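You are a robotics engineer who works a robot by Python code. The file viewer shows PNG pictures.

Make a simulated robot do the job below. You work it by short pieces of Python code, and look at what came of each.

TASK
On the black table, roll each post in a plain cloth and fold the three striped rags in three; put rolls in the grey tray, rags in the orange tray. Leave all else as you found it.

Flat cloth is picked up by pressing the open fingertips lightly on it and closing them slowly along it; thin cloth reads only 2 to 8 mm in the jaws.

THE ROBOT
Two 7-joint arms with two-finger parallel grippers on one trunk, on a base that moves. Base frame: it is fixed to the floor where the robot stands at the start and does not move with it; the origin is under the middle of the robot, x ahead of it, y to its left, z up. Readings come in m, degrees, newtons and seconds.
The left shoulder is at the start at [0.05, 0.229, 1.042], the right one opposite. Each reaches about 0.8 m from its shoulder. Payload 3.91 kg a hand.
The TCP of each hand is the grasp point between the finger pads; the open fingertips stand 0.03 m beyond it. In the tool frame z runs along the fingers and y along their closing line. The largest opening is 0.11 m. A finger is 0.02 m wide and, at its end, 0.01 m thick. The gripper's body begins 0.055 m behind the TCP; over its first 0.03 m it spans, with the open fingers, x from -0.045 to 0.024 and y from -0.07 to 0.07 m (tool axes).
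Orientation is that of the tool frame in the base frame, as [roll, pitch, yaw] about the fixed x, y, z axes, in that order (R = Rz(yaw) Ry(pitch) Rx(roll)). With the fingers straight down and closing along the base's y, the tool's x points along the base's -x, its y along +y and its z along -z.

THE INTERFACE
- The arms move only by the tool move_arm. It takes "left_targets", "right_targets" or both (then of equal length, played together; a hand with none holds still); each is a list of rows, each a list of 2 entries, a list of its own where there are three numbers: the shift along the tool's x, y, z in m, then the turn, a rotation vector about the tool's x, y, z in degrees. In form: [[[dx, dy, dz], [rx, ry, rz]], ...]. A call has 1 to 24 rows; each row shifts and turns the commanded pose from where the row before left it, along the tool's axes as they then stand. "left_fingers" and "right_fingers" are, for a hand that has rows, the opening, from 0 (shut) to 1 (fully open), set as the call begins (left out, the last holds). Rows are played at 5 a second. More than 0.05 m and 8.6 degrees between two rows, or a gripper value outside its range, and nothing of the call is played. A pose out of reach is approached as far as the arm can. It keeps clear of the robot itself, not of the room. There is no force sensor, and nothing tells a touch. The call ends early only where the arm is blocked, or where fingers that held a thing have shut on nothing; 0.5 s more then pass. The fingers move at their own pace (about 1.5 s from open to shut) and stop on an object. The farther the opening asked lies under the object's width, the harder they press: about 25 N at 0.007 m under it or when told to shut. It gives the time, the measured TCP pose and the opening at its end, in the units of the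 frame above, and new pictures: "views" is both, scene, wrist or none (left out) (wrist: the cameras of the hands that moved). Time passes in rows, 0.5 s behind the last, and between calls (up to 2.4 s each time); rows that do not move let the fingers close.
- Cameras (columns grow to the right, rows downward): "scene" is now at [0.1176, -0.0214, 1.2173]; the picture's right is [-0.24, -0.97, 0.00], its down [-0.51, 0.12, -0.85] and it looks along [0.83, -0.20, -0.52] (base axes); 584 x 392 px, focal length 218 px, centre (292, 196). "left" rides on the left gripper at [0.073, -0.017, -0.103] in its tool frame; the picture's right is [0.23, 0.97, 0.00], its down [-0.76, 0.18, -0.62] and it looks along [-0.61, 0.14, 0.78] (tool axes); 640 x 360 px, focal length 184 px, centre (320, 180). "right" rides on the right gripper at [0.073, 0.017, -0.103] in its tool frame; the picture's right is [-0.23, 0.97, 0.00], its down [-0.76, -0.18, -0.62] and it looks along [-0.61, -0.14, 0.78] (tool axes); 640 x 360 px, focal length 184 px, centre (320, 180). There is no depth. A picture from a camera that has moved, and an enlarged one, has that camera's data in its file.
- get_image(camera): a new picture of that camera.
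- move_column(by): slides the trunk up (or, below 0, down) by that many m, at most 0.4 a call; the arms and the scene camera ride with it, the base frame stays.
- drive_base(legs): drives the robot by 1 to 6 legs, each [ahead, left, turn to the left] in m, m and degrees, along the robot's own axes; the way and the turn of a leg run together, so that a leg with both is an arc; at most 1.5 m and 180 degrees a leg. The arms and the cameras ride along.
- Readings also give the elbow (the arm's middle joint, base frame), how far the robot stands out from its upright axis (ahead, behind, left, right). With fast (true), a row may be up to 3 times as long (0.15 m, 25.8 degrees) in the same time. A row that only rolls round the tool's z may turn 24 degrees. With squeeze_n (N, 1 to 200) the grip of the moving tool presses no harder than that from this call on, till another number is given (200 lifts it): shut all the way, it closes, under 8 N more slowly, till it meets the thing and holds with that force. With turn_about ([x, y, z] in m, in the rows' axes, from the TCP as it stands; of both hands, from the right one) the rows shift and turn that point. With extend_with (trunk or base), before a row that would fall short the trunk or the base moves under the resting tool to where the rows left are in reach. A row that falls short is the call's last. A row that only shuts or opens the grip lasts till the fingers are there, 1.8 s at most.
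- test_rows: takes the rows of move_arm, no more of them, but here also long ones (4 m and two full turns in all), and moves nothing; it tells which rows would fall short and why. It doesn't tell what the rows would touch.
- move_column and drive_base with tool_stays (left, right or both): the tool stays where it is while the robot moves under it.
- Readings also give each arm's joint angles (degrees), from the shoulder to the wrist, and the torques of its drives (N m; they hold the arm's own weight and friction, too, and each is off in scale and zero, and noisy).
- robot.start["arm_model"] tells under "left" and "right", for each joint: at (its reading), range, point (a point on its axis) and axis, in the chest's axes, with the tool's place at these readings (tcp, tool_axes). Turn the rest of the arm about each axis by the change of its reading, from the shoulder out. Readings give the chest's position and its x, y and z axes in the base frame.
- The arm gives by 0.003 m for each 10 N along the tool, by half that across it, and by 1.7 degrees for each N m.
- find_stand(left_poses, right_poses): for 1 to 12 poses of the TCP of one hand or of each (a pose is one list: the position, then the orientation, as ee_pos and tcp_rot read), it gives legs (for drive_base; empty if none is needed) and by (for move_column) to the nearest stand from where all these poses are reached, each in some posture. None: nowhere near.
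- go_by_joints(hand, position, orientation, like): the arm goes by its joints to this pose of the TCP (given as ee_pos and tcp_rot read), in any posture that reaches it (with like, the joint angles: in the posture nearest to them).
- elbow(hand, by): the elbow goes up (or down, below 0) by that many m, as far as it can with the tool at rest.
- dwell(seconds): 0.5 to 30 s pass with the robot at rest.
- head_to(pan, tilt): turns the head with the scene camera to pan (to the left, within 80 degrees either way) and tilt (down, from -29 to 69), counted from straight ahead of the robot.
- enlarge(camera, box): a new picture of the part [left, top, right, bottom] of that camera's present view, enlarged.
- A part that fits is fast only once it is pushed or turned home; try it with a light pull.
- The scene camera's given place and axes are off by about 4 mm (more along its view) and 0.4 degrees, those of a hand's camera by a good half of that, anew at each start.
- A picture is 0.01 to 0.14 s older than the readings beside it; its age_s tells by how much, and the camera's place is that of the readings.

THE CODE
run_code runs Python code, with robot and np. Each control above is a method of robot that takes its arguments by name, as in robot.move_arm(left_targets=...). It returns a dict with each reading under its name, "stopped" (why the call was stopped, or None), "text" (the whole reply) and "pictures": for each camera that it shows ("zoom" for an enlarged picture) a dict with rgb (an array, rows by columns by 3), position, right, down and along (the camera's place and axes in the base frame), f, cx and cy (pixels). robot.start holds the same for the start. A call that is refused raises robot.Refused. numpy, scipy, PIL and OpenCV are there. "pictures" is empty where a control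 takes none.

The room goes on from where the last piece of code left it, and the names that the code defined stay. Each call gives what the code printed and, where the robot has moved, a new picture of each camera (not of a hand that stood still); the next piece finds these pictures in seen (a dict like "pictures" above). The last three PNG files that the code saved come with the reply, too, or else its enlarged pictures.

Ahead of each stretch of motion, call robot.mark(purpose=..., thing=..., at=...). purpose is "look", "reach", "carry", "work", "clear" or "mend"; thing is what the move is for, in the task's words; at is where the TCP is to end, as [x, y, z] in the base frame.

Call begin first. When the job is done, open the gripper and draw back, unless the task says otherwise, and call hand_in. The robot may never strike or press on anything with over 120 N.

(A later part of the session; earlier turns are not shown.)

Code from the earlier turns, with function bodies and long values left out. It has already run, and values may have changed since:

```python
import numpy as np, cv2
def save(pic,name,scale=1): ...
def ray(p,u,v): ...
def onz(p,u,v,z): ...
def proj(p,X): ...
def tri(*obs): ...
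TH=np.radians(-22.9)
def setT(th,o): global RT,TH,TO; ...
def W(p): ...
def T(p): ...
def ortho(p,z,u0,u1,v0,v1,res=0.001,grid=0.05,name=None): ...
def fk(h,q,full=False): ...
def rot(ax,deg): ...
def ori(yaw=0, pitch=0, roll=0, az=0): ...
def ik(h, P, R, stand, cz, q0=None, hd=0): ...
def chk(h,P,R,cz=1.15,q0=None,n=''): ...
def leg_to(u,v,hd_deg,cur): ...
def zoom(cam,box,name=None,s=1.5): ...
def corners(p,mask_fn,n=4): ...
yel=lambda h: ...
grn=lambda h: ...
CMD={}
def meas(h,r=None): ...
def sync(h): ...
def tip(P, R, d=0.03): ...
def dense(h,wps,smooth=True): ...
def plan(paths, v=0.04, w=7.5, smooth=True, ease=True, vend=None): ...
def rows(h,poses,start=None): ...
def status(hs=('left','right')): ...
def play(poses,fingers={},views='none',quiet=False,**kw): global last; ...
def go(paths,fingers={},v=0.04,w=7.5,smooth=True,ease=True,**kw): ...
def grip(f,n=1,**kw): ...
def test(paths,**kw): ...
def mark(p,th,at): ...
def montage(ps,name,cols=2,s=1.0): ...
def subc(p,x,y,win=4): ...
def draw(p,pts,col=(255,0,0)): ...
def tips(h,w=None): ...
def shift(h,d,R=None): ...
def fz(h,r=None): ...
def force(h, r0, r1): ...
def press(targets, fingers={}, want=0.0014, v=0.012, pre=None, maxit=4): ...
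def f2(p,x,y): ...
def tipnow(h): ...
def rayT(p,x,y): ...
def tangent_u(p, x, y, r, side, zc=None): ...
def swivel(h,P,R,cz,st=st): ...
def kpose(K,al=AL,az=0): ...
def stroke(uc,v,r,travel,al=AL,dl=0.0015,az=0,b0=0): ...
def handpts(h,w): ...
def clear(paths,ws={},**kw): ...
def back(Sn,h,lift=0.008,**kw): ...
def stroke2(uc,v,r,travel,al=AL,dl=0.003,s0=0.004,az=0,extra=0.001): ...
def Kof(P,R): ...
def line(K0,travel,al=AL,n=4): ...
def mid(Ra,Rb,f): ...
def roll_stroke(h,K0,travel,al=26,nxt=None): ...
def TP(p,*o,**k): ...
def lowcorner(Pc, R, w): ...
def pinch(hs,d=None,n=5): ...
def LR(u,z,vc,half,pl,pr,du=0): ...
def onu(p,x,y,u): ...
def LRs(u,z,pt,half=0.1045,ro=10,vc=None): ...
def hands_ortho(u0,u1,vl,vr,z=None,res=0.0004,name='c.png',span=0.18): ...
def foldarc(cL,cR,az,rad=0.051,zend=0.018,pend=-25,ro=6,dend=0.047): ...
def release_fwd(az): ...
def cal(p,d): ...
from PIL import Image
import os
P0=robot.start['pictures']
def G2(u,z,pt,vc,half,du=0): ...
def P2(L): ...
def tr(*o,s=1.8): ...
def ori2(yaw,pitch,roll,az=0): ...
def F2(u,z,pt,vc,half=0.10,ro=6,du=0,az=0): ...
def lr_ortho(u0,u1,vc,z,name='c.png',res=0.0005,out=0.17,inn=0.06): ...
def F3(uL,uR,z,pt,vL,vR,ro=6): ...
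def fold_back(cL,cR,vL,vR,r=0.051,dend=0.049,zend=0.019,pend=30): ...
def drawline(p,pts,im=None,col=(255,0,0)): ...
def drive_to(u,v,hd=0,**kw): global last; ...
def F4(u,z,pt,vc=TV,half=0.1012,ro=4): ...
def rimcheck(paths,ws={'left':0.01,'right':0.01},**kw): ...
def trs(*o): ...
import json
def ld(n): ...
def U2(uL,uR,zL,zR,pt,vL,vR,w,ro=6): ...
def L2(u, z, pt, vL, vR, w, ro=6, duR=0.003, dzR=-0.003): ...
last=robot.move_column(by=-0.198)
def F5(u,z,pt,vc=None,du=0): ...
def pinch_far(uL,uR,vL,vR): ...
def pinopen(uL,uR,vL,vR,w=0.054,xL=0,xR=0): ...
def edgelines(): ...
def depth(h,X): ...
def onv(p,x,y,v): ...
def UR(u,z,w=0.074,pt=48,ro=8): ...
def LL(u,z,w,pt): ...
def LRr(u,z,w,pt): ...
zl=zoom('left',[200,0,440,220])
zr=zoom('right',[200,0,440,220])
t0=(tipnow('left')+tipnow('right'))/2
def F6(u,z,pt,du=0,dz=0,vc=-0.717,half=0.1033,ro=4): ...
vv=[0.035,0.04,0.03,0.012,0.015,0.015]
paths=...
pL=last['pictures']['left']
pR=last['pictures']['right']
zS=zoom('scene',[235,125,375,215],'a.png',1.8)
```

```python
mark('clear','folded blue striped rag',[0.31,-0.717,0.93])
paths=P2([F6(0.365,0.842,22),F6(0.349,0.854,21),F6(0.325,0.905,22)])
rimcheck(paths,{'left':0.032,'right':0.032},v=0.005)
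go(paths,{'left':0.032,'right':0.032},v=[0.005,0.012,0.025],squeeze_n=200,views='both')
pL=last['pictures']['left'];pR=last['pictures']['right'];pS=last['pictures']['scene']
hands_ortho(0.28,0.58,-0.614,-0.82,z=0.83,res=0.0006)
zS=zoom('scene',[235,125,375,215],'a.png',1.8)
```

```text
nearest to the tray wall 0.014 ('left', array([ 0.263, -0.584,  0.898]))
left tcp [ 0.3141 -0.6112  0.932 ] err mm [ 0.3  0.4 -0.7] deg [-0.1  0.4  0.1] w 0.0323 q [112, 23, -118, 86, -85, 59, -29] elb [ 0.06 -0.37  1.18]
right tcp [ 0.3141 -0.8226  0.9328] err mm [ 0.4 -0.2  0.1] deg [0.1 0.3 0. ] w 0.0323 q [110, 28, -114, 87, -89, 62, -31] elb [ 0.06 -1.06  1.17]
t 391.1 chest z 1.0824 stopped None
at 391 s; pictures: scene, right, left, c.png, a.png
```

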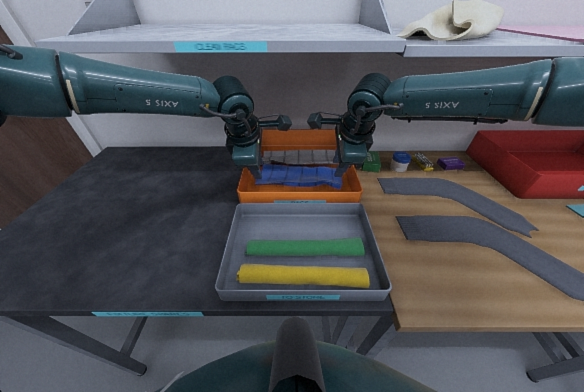

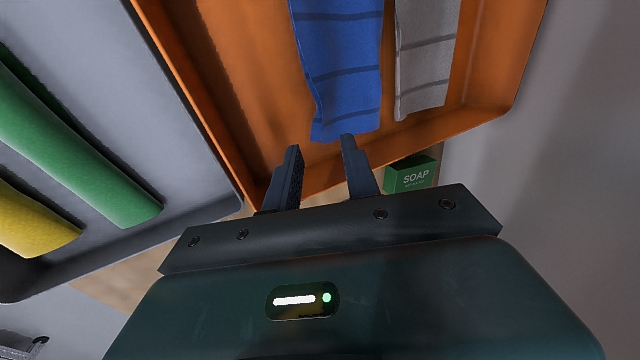

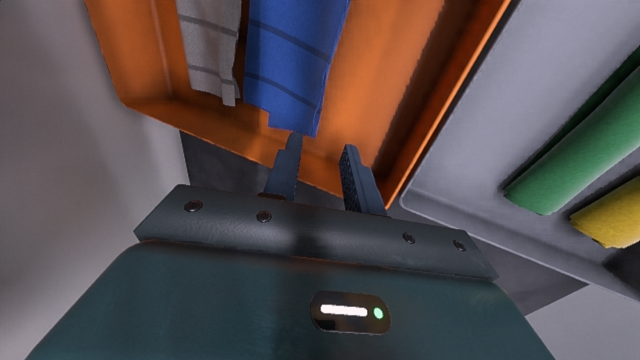

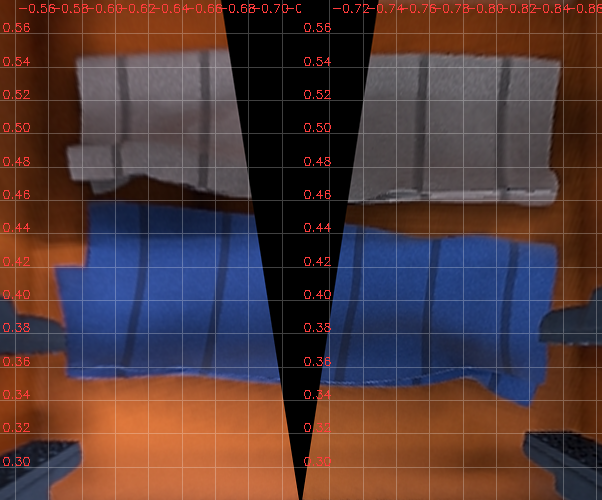

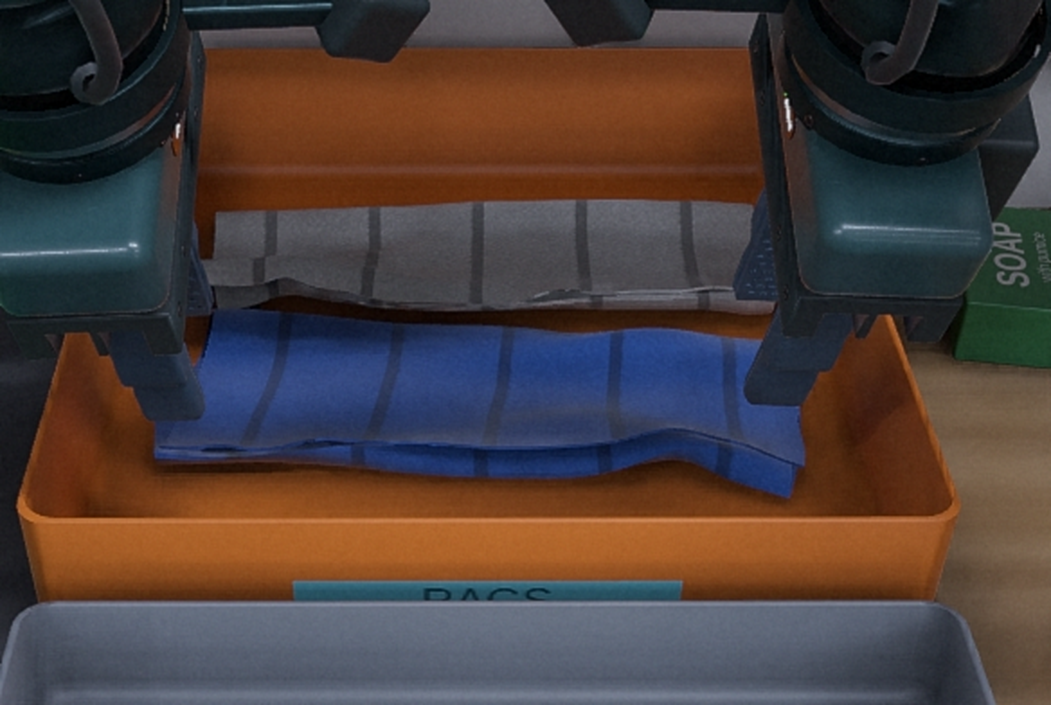

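```python
fs=sorted(f for f in os.listdir('pics') if f.endswith('.json'))
sel=[]
for f in fs:
    j=json.load(open('pics/'+f))
    al=np.array(j.get('along',[0,0,0])); pos=np.array(j.get('position',[0,0,0]))
    az=(np.degrees(np.arctan2(al[1],al[0]))+22.9+180)%360-180; el=np.degrees(np.arcsin(np.clip(al[2],-1,1)))
    if 'zoom' in f:
        p=dict(j); 
        c=np.array(j['along'])+np.array(j['right'])*((320 if j['f']>0 else 0)-j['cx'])/j['f']+np.array(j['down'])*(185-j['cy'])/j['f']
        c/=np.linalg.norm(c); az=(np.degrees(np.arctan2(c[1],c[0]))+22.9+180)%360-180; el=np.degrees(np.arcsin(c[2]))
        if abs(az)>60 and el>-40: print(f,np.round(T(pos),2),round(az),round(el),round(j['f'])); sel.append(f[:-5])
if sel: montage([ld(n) for n in sel[-12:]],'a.png',cols=3,s=0.85)
```

```text
034_zoom.json [-0.01 -0.46  1.39] -61 -14 633
041_zoom.json [-0.25 -0.37  1.46] -76 -12 853
042_zoom.json [-0.25 -0.37  1.46] -114 -24 427
043_zoom.json [ 0.14 -0.33  1.22] -135 -29 369
044_zoom.json [-0.25 -0.37  1.46] -71 -7 1589
083_zoom.json [ 0.07 -0.47  0.98] -169 -30 1022
099_zoom.json [ 0.22 -0.37  0.97] 157 -2 511
100_zoom.json [ 0.22 -0.46  0.97] -141 -18 256
186_zoom.json [ 0.24 -0.09  0.99] 155 -11 350
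187_zoom.json [ 0.24 -0.09  0.99] 159 -1 1022
525_zoom.json [-0.13 -0.69  1.44] -65 -40 853
at 391 s; pictures: a.png
```

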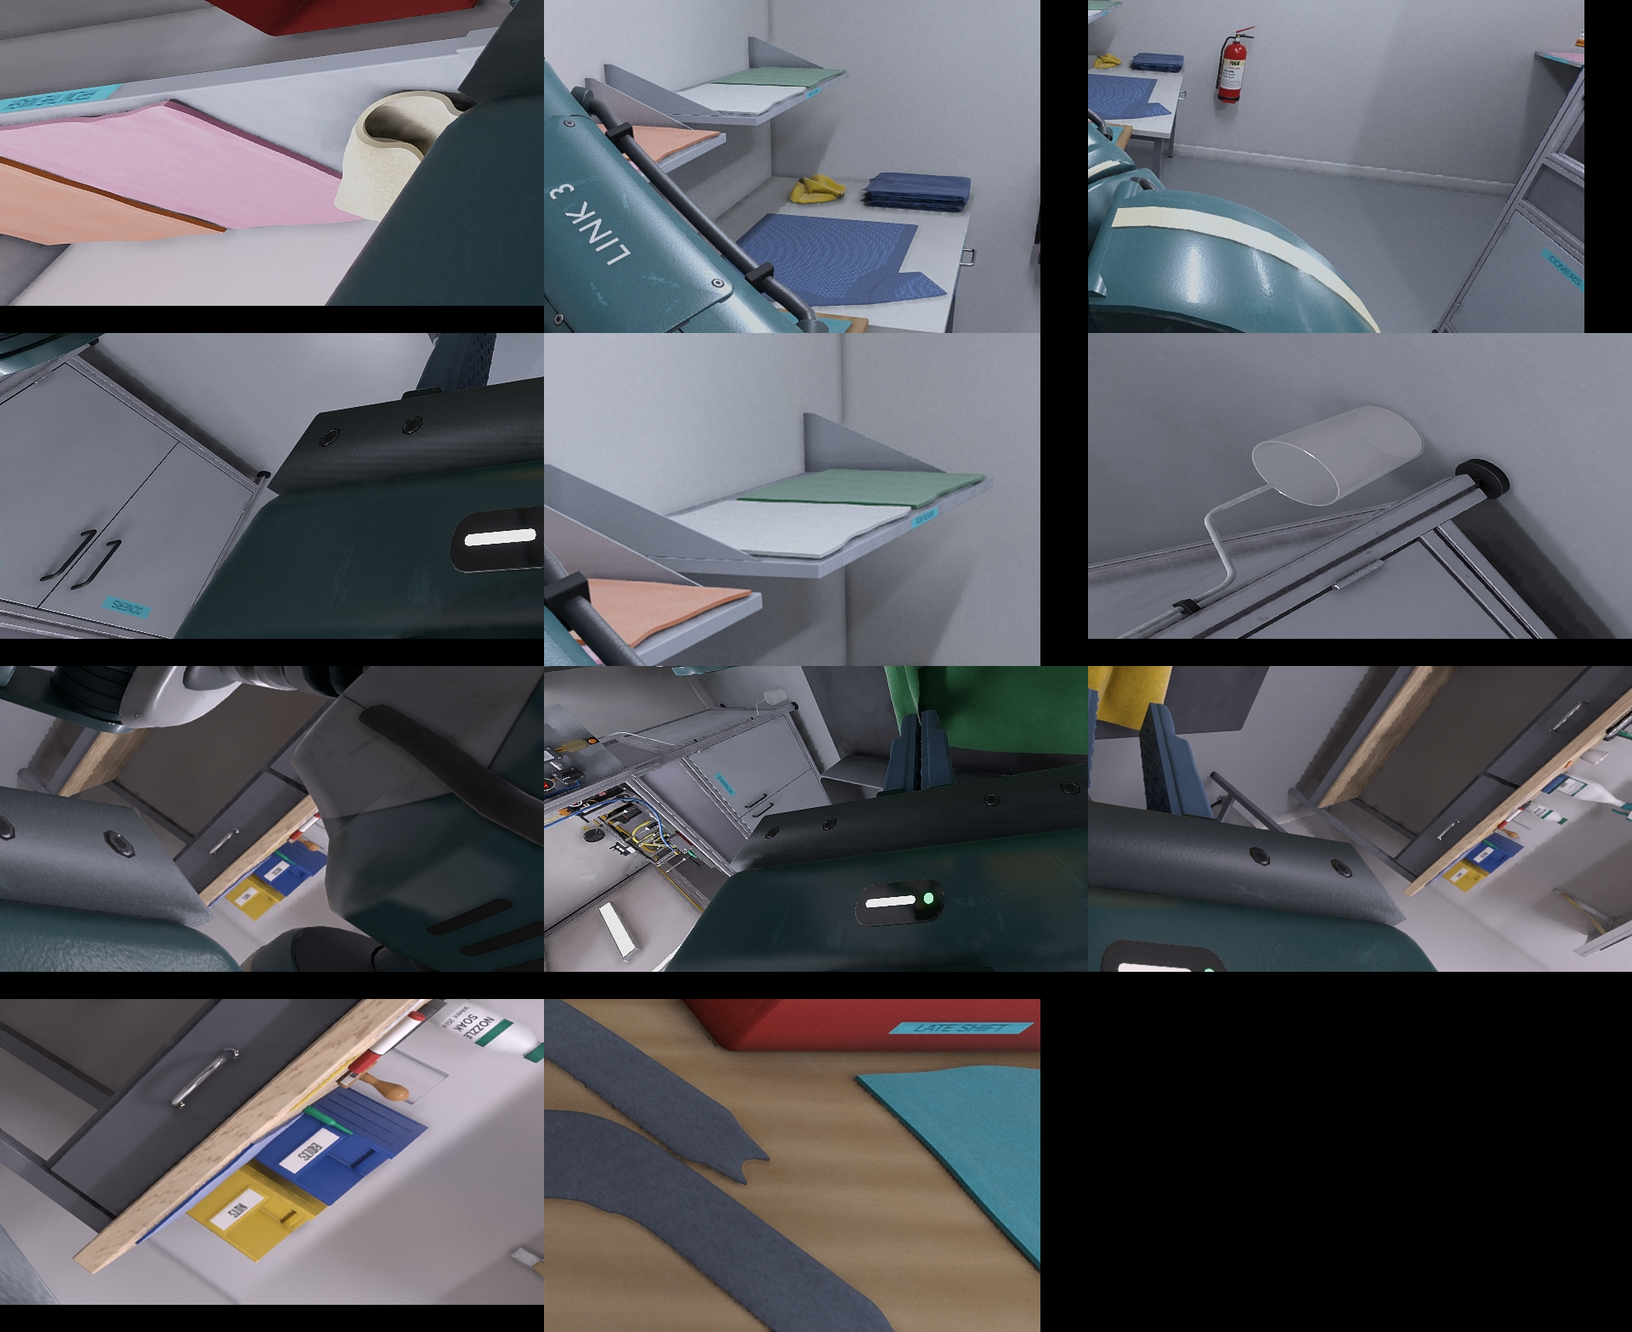

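```python
def ldp(n):
    j=json.load(open('pics/'+n+'.json')); p={k:(np.array(v) if isinstance(v,list) else v) for k,v in j.items()}; p['rgb']=ld(n); return p
a99,a187,a186=ldp('099_zoom'),ldp('187_zoom'),ldp('186_zoom')
print('NUTS',trs((a99,294,271,1),(a187,279,247.5,1)))
print('handle',trs((a99,265,203,1),(a187,244,93,1)))
a83=ldp('083_zoom'); print('machine foot',T(onz(a83,1482/0.85-1280,480/0.85-392,0.02)))
a43=ldp('043_zoom'); print('machine far foot',T(onz(a43,263/0.85,476/0.85-392,0.02)))
print('bench leg',T(onz(a186,1295/0.85-1280,793/0.85-784,0.0)))
```

```text
NUTS (array([-2.3785,  1.0536,  0.9642]), [0.0065, 0.0065])
handle (array([-2.0497,  0.7296,  0.8041]), [0.0011, 0.0011])
machine foot [-1.3644 -0.7916  0.02  ]
machine far foot [-1.3826 -1.7438  0.02  ]
bench leg [-2.1419  1.1213 -0.    ]
at 391 s; pictures: none, as the robot has not moved
```

```python
mark('clear','orange tray',[0.15,-0.703,0.96])
paths=P2([F4(0.24,0.935,16,-0.712,0.115,5),F4(0.13,0.93,5,-0.703,0.16,4)])
clear(paths); test(paths)
go(paths,{'left':0.04,'right':0.04})
cur=last['robot x, y, heading']
l1=leg_to(-0.60,-0.58,0,cur)
c2=list(W([-0.60,-0.58,0])[:2])+[np.degrees(TH)]
l2=leg_to(-1.2,0.35,152,c2)
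print(l1,l2)
# where the base passes
def legpath(cur,legs,n=8):
    x,y,h=cur; out=[]
    for a,b,t in legs:
        for k in range(n):
            hh=np.radians(h+t/n/2); x+=(a*np.cos(hh)-b*np.sin(hh))/n; y+=(a*np.sin(hh)+b*np.cos(hh))/n; h+=t/n
            out.append(np.r_[T([x,y,0])[:2],h-np.degrees(TH)])
    return np.round(np.array(out),2)
print(legpath(cur,[l1,l2]).tolist())
```

```text
left lowest tip 0.904 body 0.967 highest under shelf 1.135 max u 0.343
right lowest tip 0.904 body 0.967 highest under shelf 1.135 max u 0.343
rows 7 hand gap 0.024
7 rows: every row is in reach
left tcp [ 0.1266 -0.541   0.9589] err mm [-0.8 -0.1 -0.9] deg [-0.1  0.  -0.1] w 0.0403 q [125, 46, -118, 121, -73, 72, -22] elb [-0.02 -0.26  1.2 ]
right tcp [ 0.128  -0.8657  0.9604] err mm [ 0.6 -0.6  0.6] deg [ 0.2 -0.3  0.2] w 0.0403 q [120, 47, -112, 121, -75, 75, -22] elb [-0.02 -1.15  1.19]
t 393.0 chest z 1.0825 stopped None
[-0.33460976350663735, 0.12392226162304493, 0.09999999999999787] [1.0351660030527827, 1.1034408429074682, 152.0]
[[-0.31, -0.69, -0.09], [-0.35, -0.67, -0.07], [-0.39, -0.66, -0.06], [-0.43, -0.64, -0.05], [-0.47, -0.63, -0.04], [-0.52, -0.61, -0.03], [-0.56, -0.6, -0.01], [-0.6, -0.58, -0.0], [-0.5, -0.42, 19.0], [-0.45, -0.24, 38.0], [-0.46, -0.05, 57.0], [-0.54, 0.12, 76.0], [-0.66, 0.26, 95.0], [-0.83, 0.35, 114.0], [-1.02, 0.38, 133.0], [-1.2, 0.35, 152.0]]
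at 393 s; pictures: scene, right, left
```

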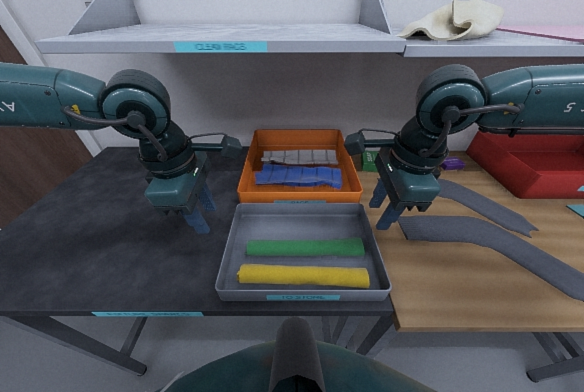

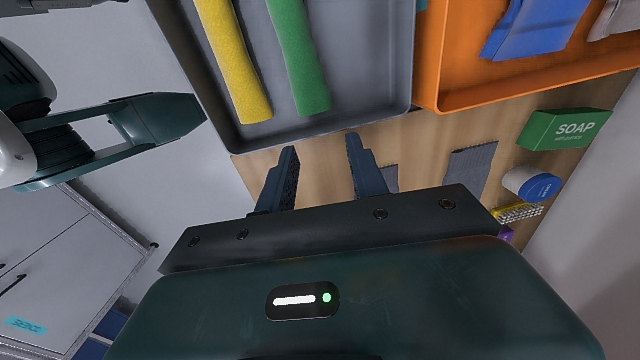

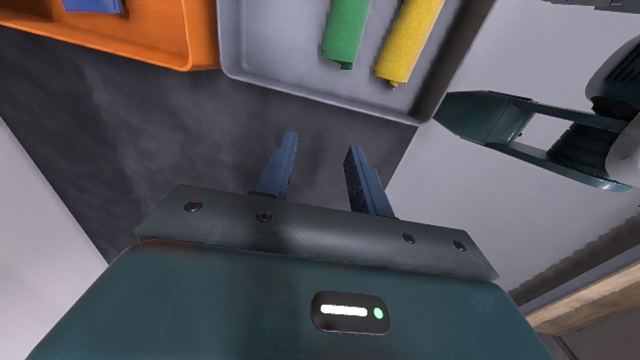

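```python
print('green table feet',T(onz(P0['left'],885/2,325/2,0.0)),T(onz(P0['left'],1185/2,100/2,0.0)))
l1=leg_to(-0.68,-0.55,80,cur)
c2=list(W([-0.68,-0.55,0])[:2])+[np.degrees(TH)+80]
l2=leg_to(-1.25,0.30,150,c2)
print(l1,l2); print(legpath(cur,[l1,l2],5).tolist())
```

```text
green table feet [-0.2415  0.7908  0.    ] [-1.0525  0.7811  0.    ]
[-0.23761811842203298, 0.4175635453306778, 80.1] [1.0769967063652894, 0.16760069837302435, 70.0]
[[-0.32, -0.63, 15.92], [-0.4, -0.57, 31.94], [-0.49, -0.54, 47.96], [-0.59, -0.53, 63.98], [-0.68, -0.55, 80.0], [-0.7, -0.33, 94.0], [-0.78, -0.13, 108.0], [-0.9, 0.05, 122.0], [-1.06, 0.2, 136.0], [-1.25, 0.3, 150.0]]
at 393 s; pictures: none, as the robot has not moved
```

```python
robot.mark(purpose='look',thing='third striped rag',at=[float(x) for x in W([-1.6,0.5,0.96])])
last=robot.drive_base(legs=[l1,l2])
print(last['stopped'],last['robot x, y, heading'],np.round(T(last['chest position']),3))
for h in CMD: sync(h)
pS=last['pictures']['scene']; save(pS,'s.png',2)
```

```text
None [-0.2814, 1.0139, 126.9] [-1.242  0.305  1.083]
at 402 s; pictures: scene, right, left, s.png
```

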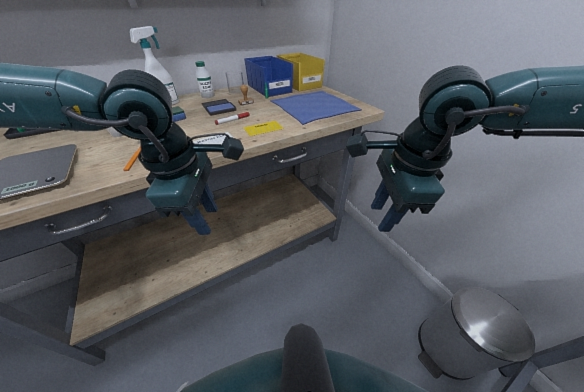

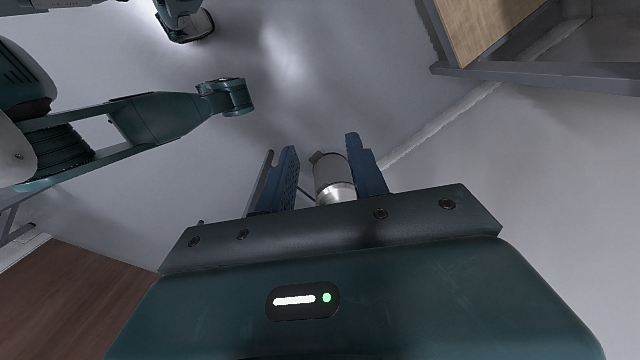

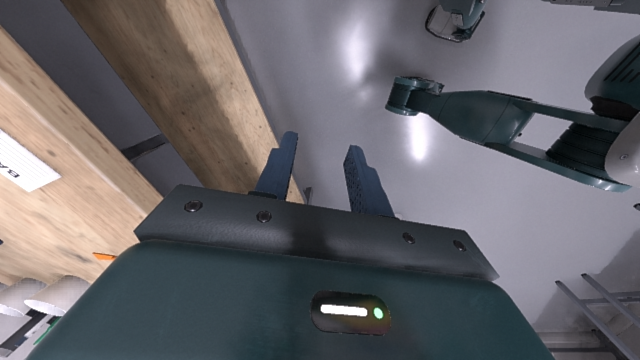

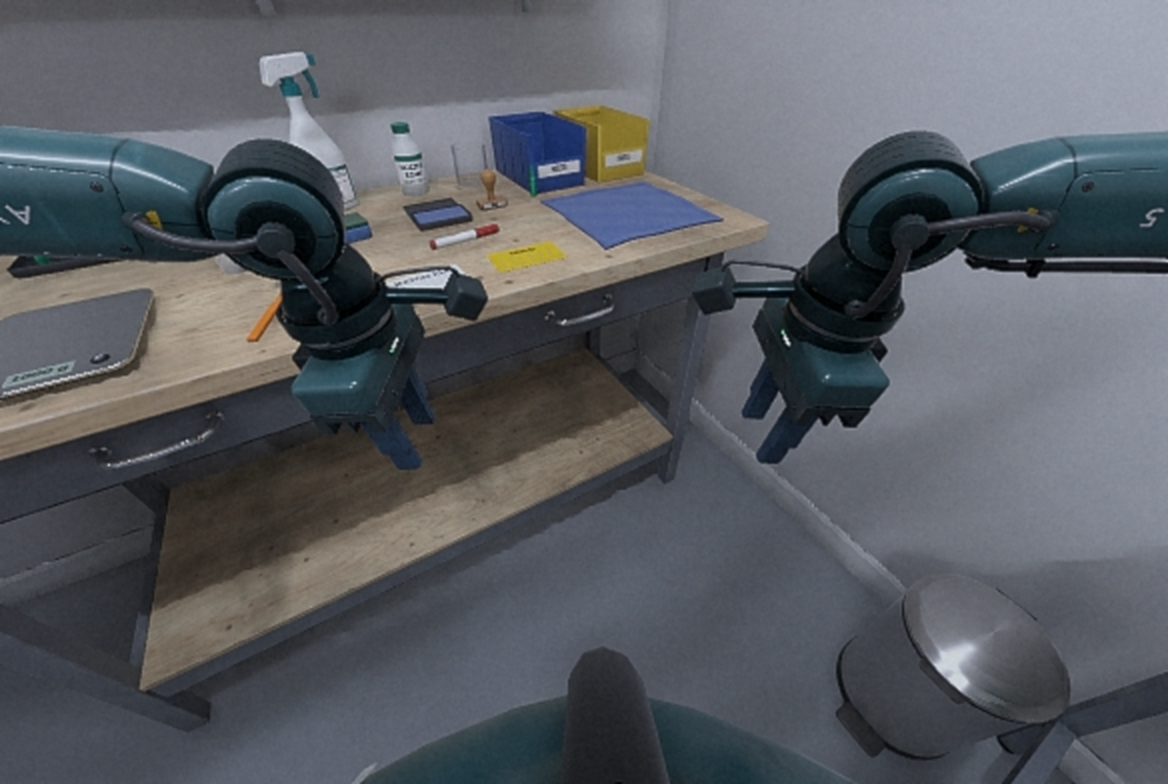

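```python
zS=zoom('scene',[262,75,372,135],'a.png',2)
```

```text
at 402 s; pictures: a.png
```

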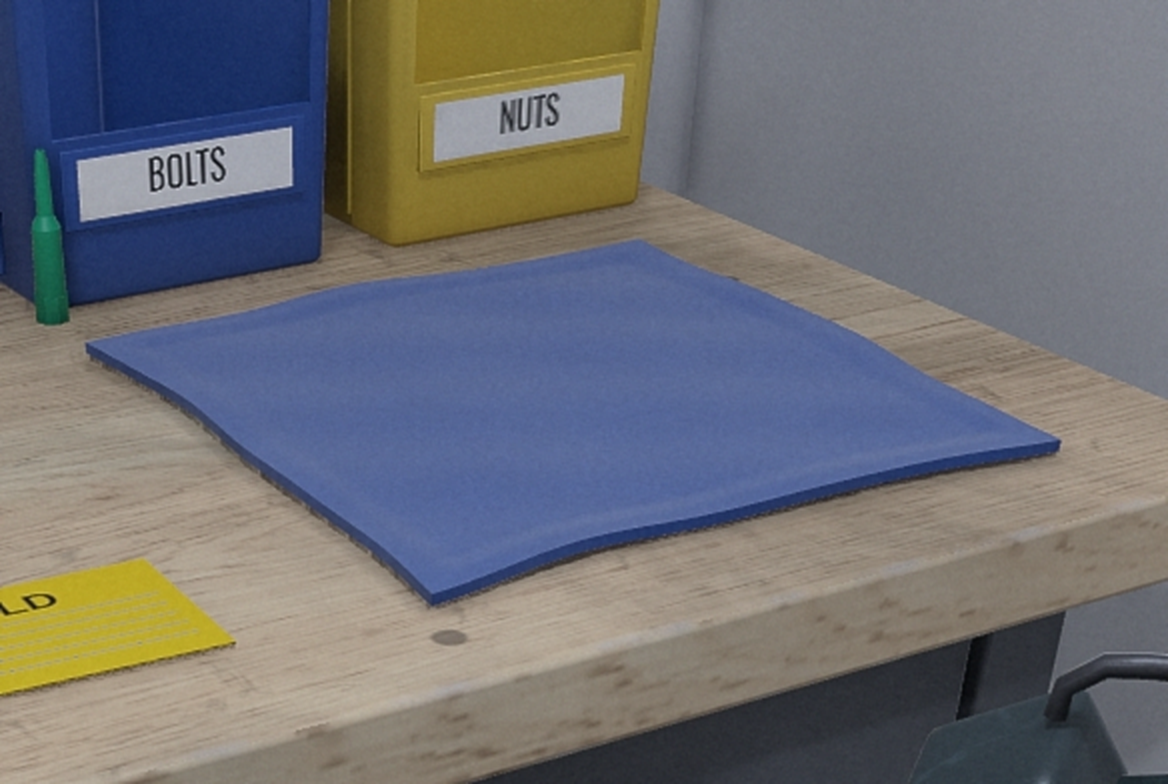

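```python
robot.mark(purpose='look',thing='third striped rag',at=[float(x) for x in W([-1.6,0.5,0.96])])
last=robot.move_column(by=0.195,tool_stays='both')
for h in CMD: sync(h)
status()
pS=robot.get_image(camera='scene')['pictures']['scene']; save(pS,'a.png',2)
last=robot.head_to(pan=62,tilt=18)
pS=last['pictures']['scene']; save(pS,'s.png',2)
```

```text
left tcp [-1.6632  0.3603  0.958 ] err mm [0. 0. 0.] deg [0. 0. 0.] w 0.0403 q [102, 40, -131, 117, -102, 51, -11] elb [-1.71  0.1   1.32]
right tcp [-1.5002  0.6417  0.9583] err mm [0. 0. 0.] deg [0. 0. 0.] w 0.0403 q [98, 42, -125, 117, -104, 55, -12] elb [-1.28  0.82  1.3 ]
t 405.8 chest z 1.2765 stopped None
at 407 s; pictures: scene, a.png, s.png
```

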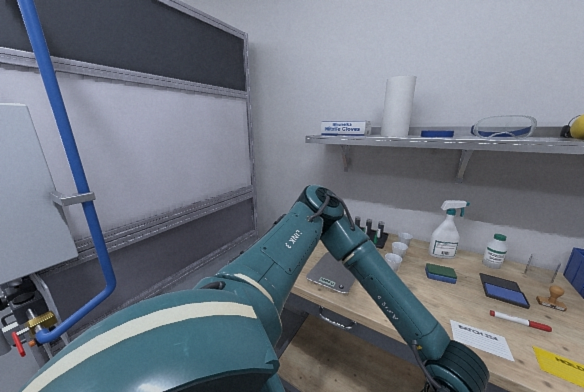

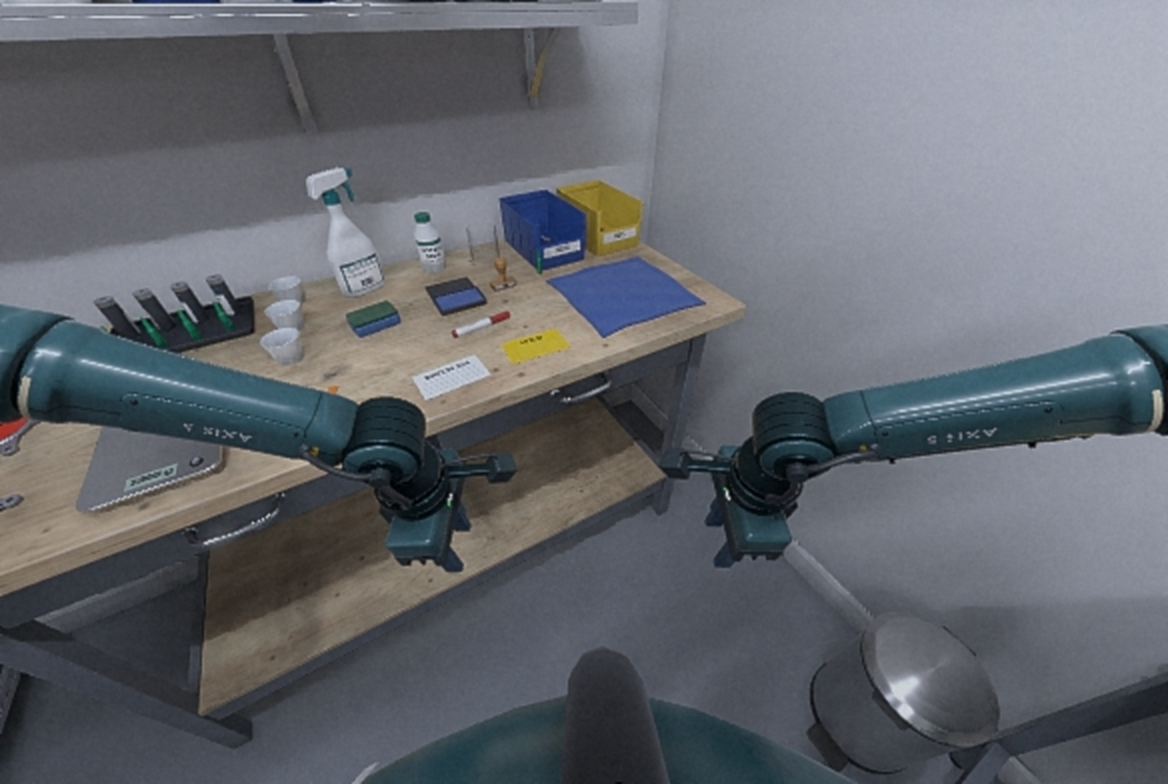

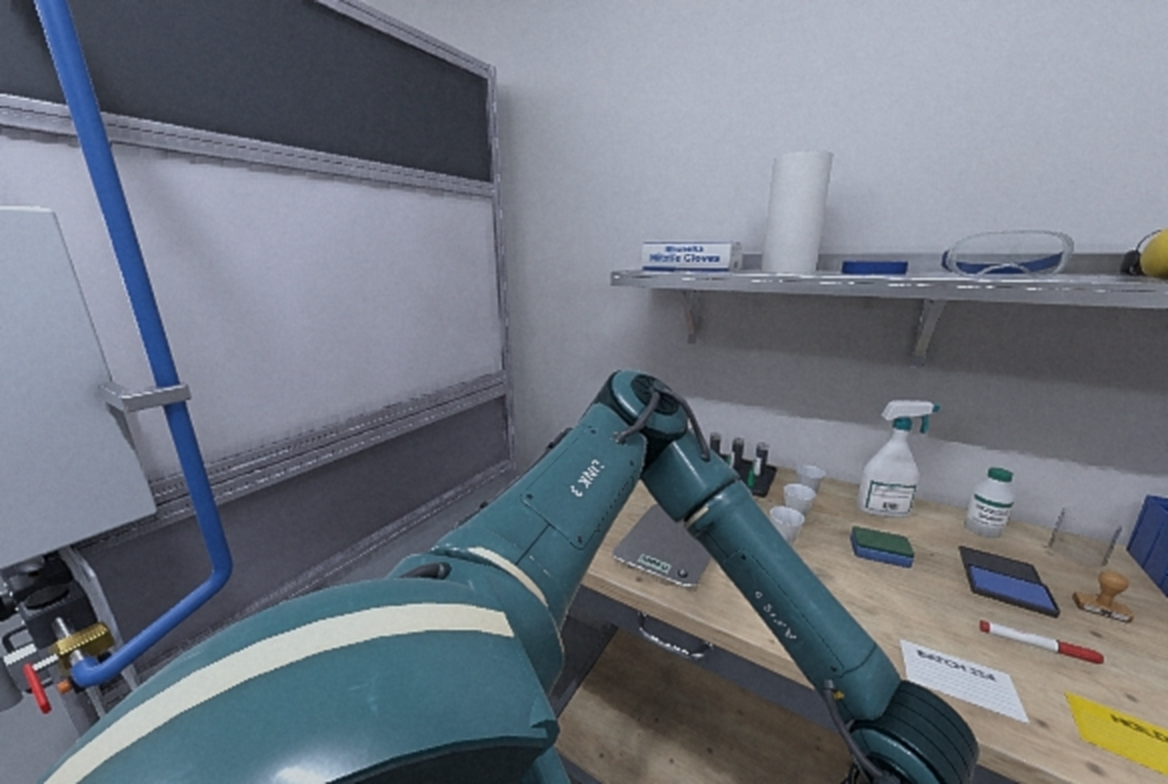

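```python
last=robot.head_to(pan=-80,tilt=25)
pS=last['pictures']['scene']; save(pS,'s.png',2)
```

```text
at 410 s; pictures: scene, s.png
```

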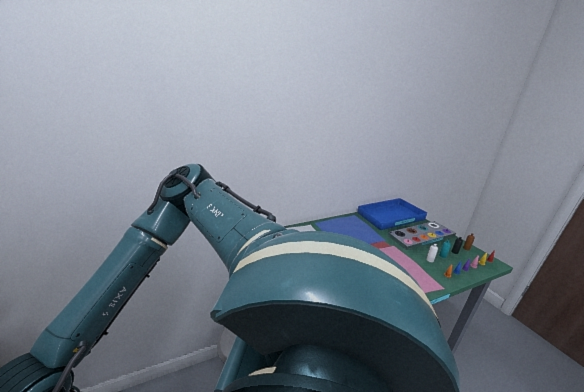

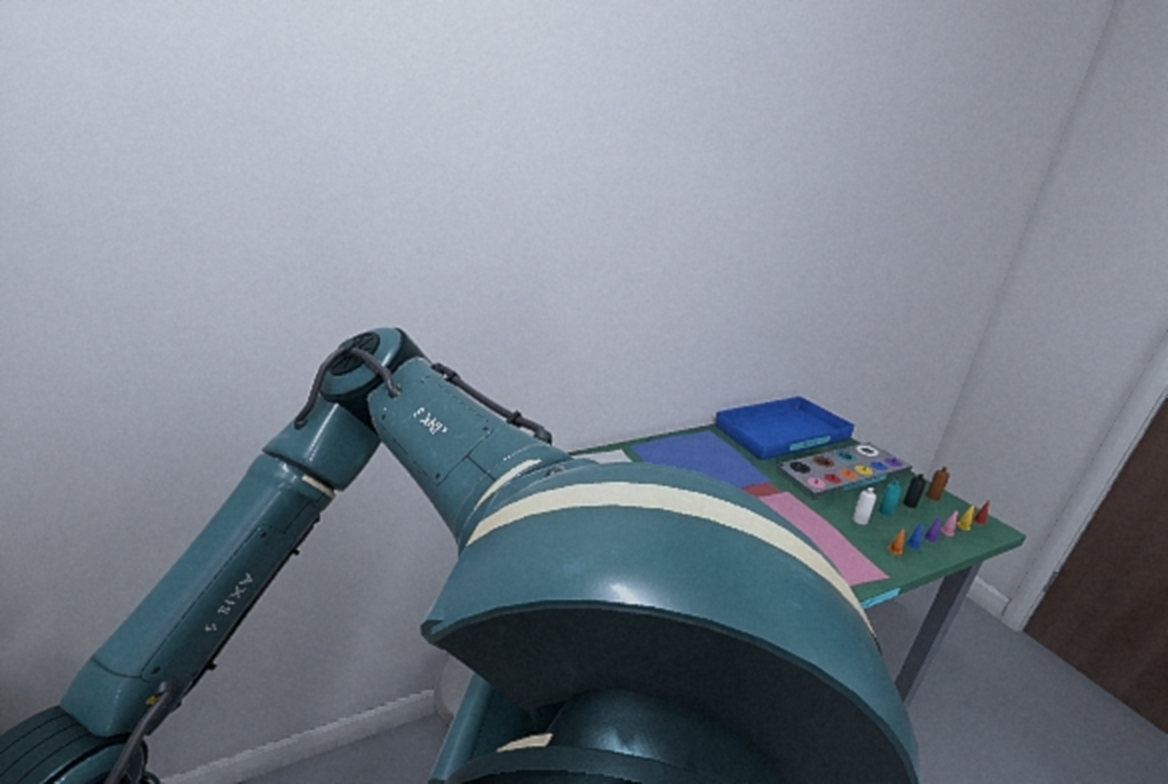

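```python
zS=zoom('scene',[280,190,450,305],'a.png',2)
im=ld('041_zoom'); Image.fromarray(im[180:270,265:385]).resize((1080,810),Image.LANCZOS).save('b.png')
im=ld('042_zoom'); Image.fromarray(im[20:110,490:584]).resize((846,810),Image.LANCZOS).save('c.png')
```

```text
at 410 s; pictures: a.png, b.png, c.png
```

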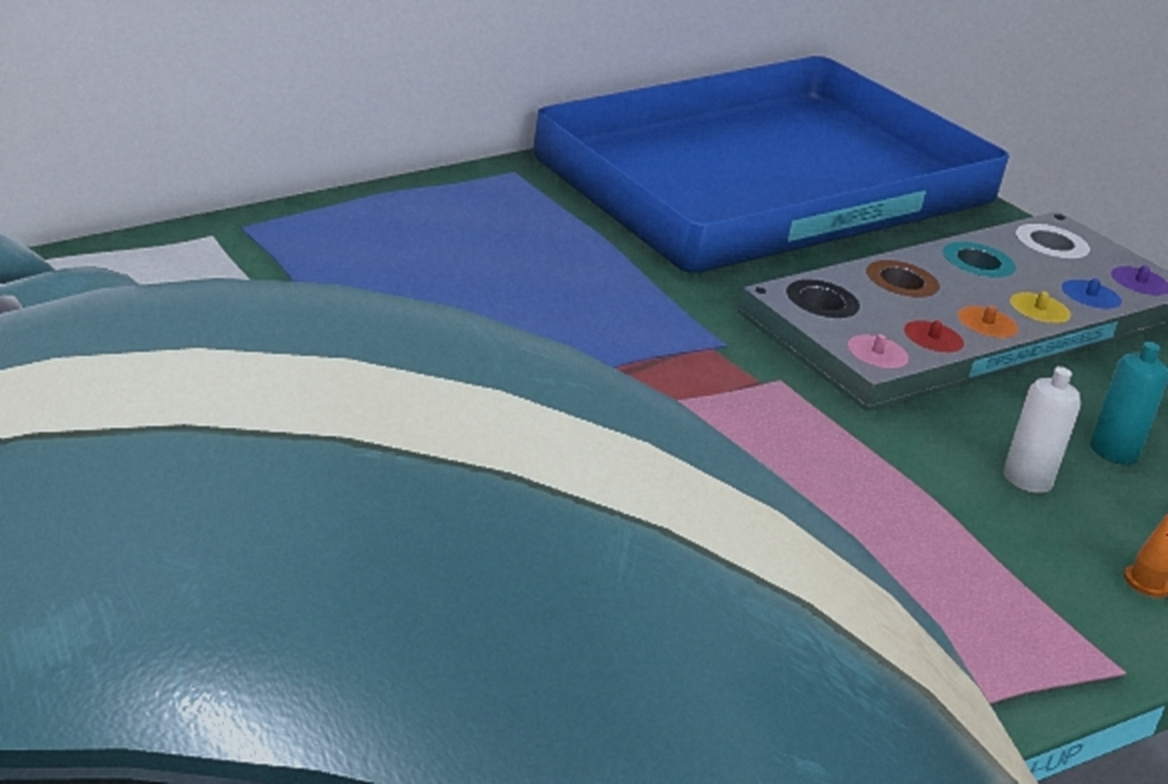

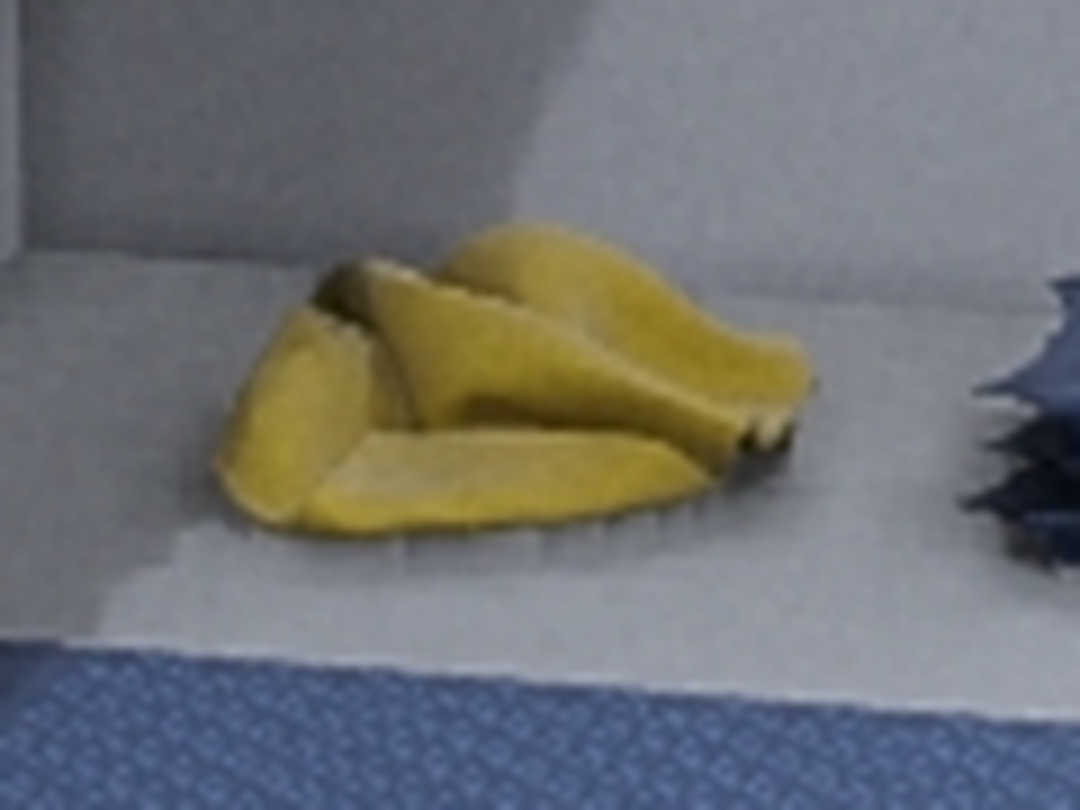

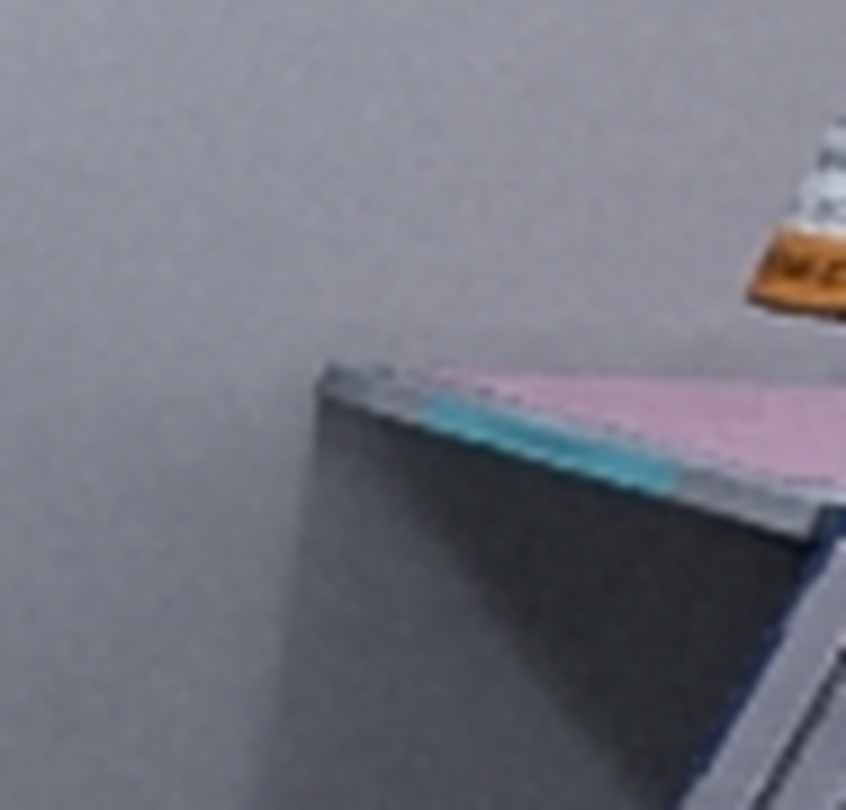

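```python
zS=zoom('scene',[360,232,410,262],'a.png',2)
im=ld('045_scene'); Image.fromarray(im[170:270,50:280]).resize((1380,600),Image.LANCZOS).save('b.png')
for f in fs:
    j=json.load(open('pics/'+f))
    if 'zoom' in f and int(f[:3])<60: 
        c=np.array(j['along'])+np.array(j['right'])*(300-j['cx'])/j['f']+np.array(j['down'])*(185-j['cy'])/j['f']; c/=np.linalg.norm(c)
        print(f,np.round(T(np.array(j['position'])),2),round((np.degrees(np.arctan2(c[1],c[0]))+22.9+180)%360-180),round(np.degrees(np.arcsin(c[2]))),round(j['f']))
```

```text
002_zoom.json [-0.47 -0.49  1.22] 21 -28 636
003_zoom.json [-0.47 -0.49  1.22] -26 -26 636
004_zoom.json [-0.47 -0.49  1.22] -41 -22 848
005_zoom.json [-0.47 -0.49  1.22] 15 -21 1059
006_zoom.json [-0.47 -0.49  1.22] -15 -10 424
013_zoom.json [-0.47 -0.49  1.45] 1 -16 1059
014_zoom.json [-0.47 -0.49  1.45] -29 -13 1059
015_zoom.json [-0.3  -0.34  1.35] -13 -14 664
016_zoom.json [-0.47 -0.49  1.45] 18 -40 706
017_zoom.json [-0.47 -0.49  1.45] -25 -37 569
021_zoom.json [-0.48 -0.47  1.44] -14 -19 636
022_zoom.json [-0.48 -0.47  1.44] 34 -28 636
028_zoom.json [-0.19 -0.28  1.44] -40 -17 770
029_zoom.json [-0.19 -0.28  1.44] 2 -44 908
030_zoom.json [ 0.03 -0.23  1.35] 4 -52 844
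031_zoom.json [ 0.03 -0.23  1.35] -16 -72 332
032_zoom.json [-0.01 -0.46  1.39] 43 -64 332
033_zoom.json [-0.19 -0.28  1.44] -1 -56 496
034_zoom.json [-0.01 -0.46  1.39] -62 -13 633
041_zoom.json [-0.25 -0.37  1.46] -75 -12 853
042_zoom.json [-0.25 -0.37  1.46] -112 -24 427
043_zoom.json [ 0.14 -0.33  1.22] -137 -28 369
044_zoom.json [-0.25 -0.37  1.46] -71 -7 1589
048_zoom.json [ 0.14 -0.33  1.22] -46 -7 738
055_zoom.json [-0.19 -0.28  1.24] -1 -51 424
057_zoom.json [ 0.41 -0.16  1.  ] 97 -70 332
058_zoom.json [ 0.34 -0.32  1.  ] -66 -74 332
at 410 s; pictures: a.png, b.png
```

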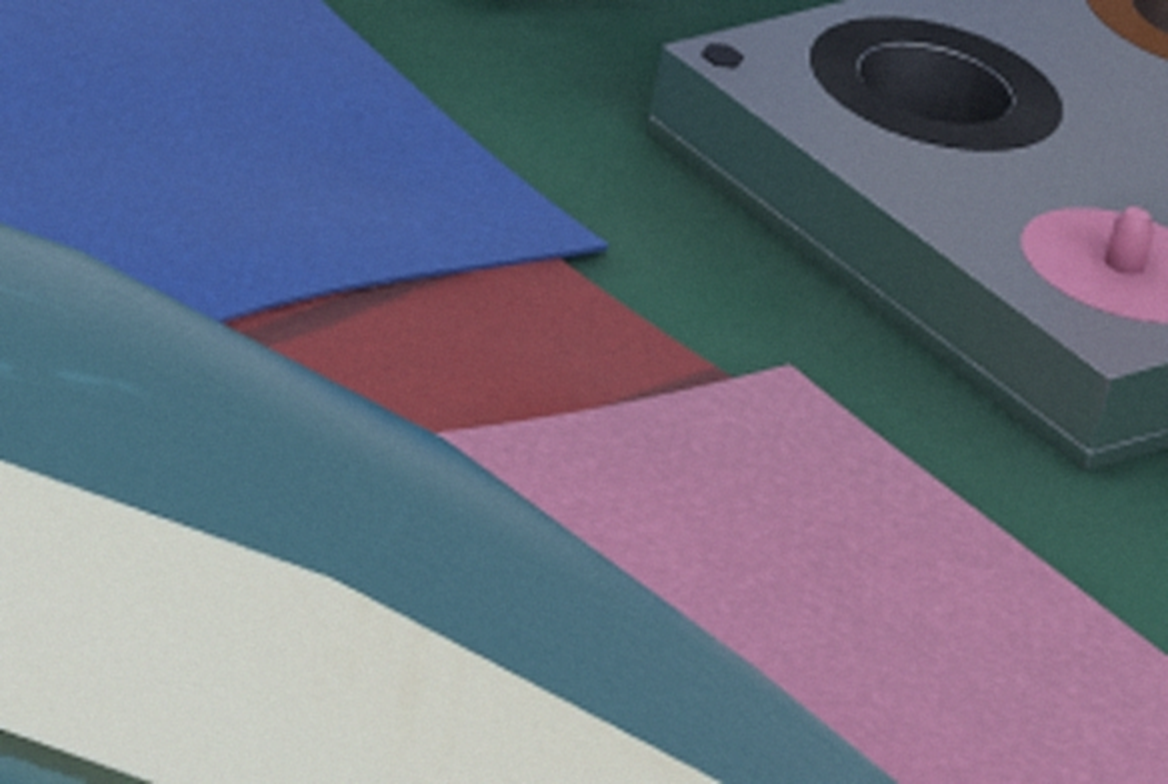

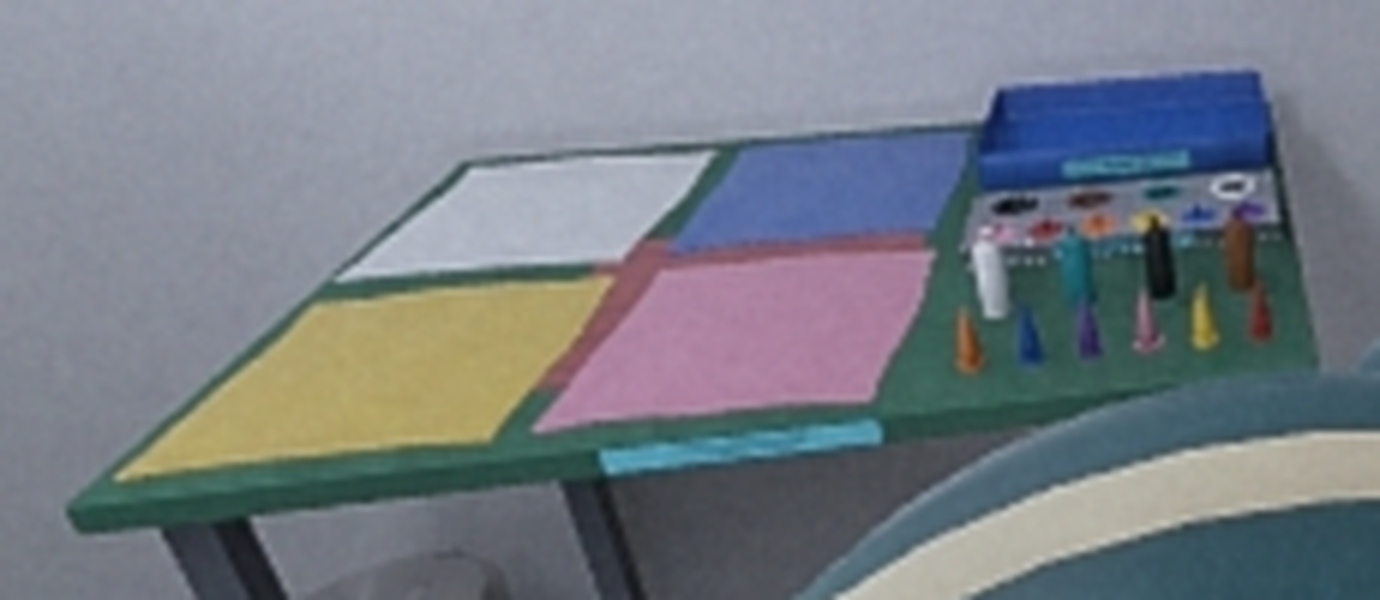

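```python
p45=ldp('045_scene')
def o45(x,y): return (p45,(x/6+50),(y/6+170),1)
zB=zoom('scene',[280,190,520,330],'a.png',2)
print('pink far right',trs((zS,790,364,2),o45(935,250)))
print('blue near right',trs((zS,607,248,2),o45(938,232)))
pSg=pS
for z in (0.78,0.80,0.82):
    print(z,'front right corner',np.round(T(onz(pS,1025/2,537/2,z)),3),'front left',np.round(T(onz(p45,68/6+50,510/6+170,z)),3),'pink near left',np.round(T(onz(p45,532/6+50,432/6+170,z)),3),'pink near right',np.round(T(onz(p45,875/6+50,400/6+170,z)),3),np.round(T(onz(pS,888/2,577/2,z)),3))
```

```text
pink far right (array([-0.5292,  0.9974,  0.8406]), [0.0008, 0.0008])
blue near right (array([-0.5332,  1.0419,  0.8376]), [0.001, 0.001])
0.78 front right corner [-0.093  0.756  0.78 ] front left [-1.153  0.812  0.78 ] pink near left [-0.842  0.849  0.78 ] pink near right [-0.566  0.839  0.78 ] [-0.472  0.781  0.78 ]
0.8 front right corner [-0.127  0.746  0.8  ] front left [-1.127  0.782  0.8  ] pink near left [-0.824  0.818  0.8  ] pink near right [-0.557  0.809  0.8  ] [-0.494  0.77   0.8  ]
0.82 front right corner [-0.16   0.736  0.82 ] front left [-1.1    0.752  0.82 ] pink near left [-0.807  0.788  0.82 ] pink near right [-0.548  0.779  0.82 ] [-0.516  0.759  0.82 ]
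at 410 s; pictures: a.png
```

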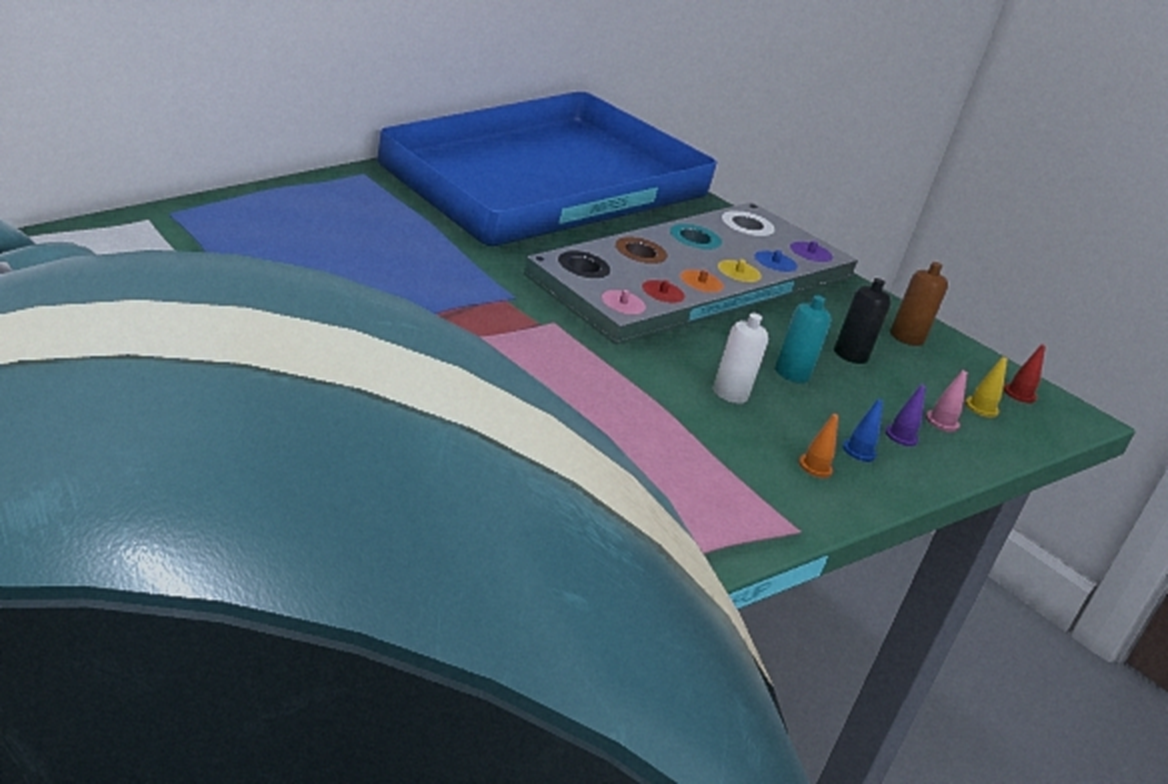

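```python
robot.mark(purpose='reach',thing='red striped rag',at=[float(x) for x in W([-0.68,0.8,0.96])])
last=robot.head_to(pan=0,tilt=48)
cur=last['robot x, y, heading']
l1=leg_to(-0.68,0.385,90,cur); print(l1,legpath(cur,[l1],5).tolist())
last=robot.drive_base(legs=[l1])
print(last['stopped'],last['robot x, y, heading'],np.round(T(last['chest position']),3))
for h in CMD: sync(h)
pS=last['pictures']['scene']; save(pS,'s.png',2)
```

```text
[-0.22094245325515421, -0.5526665254495406, -59.80000000000001] [[-1.14, 0.37, 137.84], [-1.03, 0.41, 125.88], [-0.91, 0.43, 113.92], [-0.79, 0.42, 101.96], [-0.68, 0.39, 90.0]]
None [0.2646, 0.8709, 67.8] [-0.682  0.385  1.276]
at 417 s; pictures: scene, right, left, s.png
```

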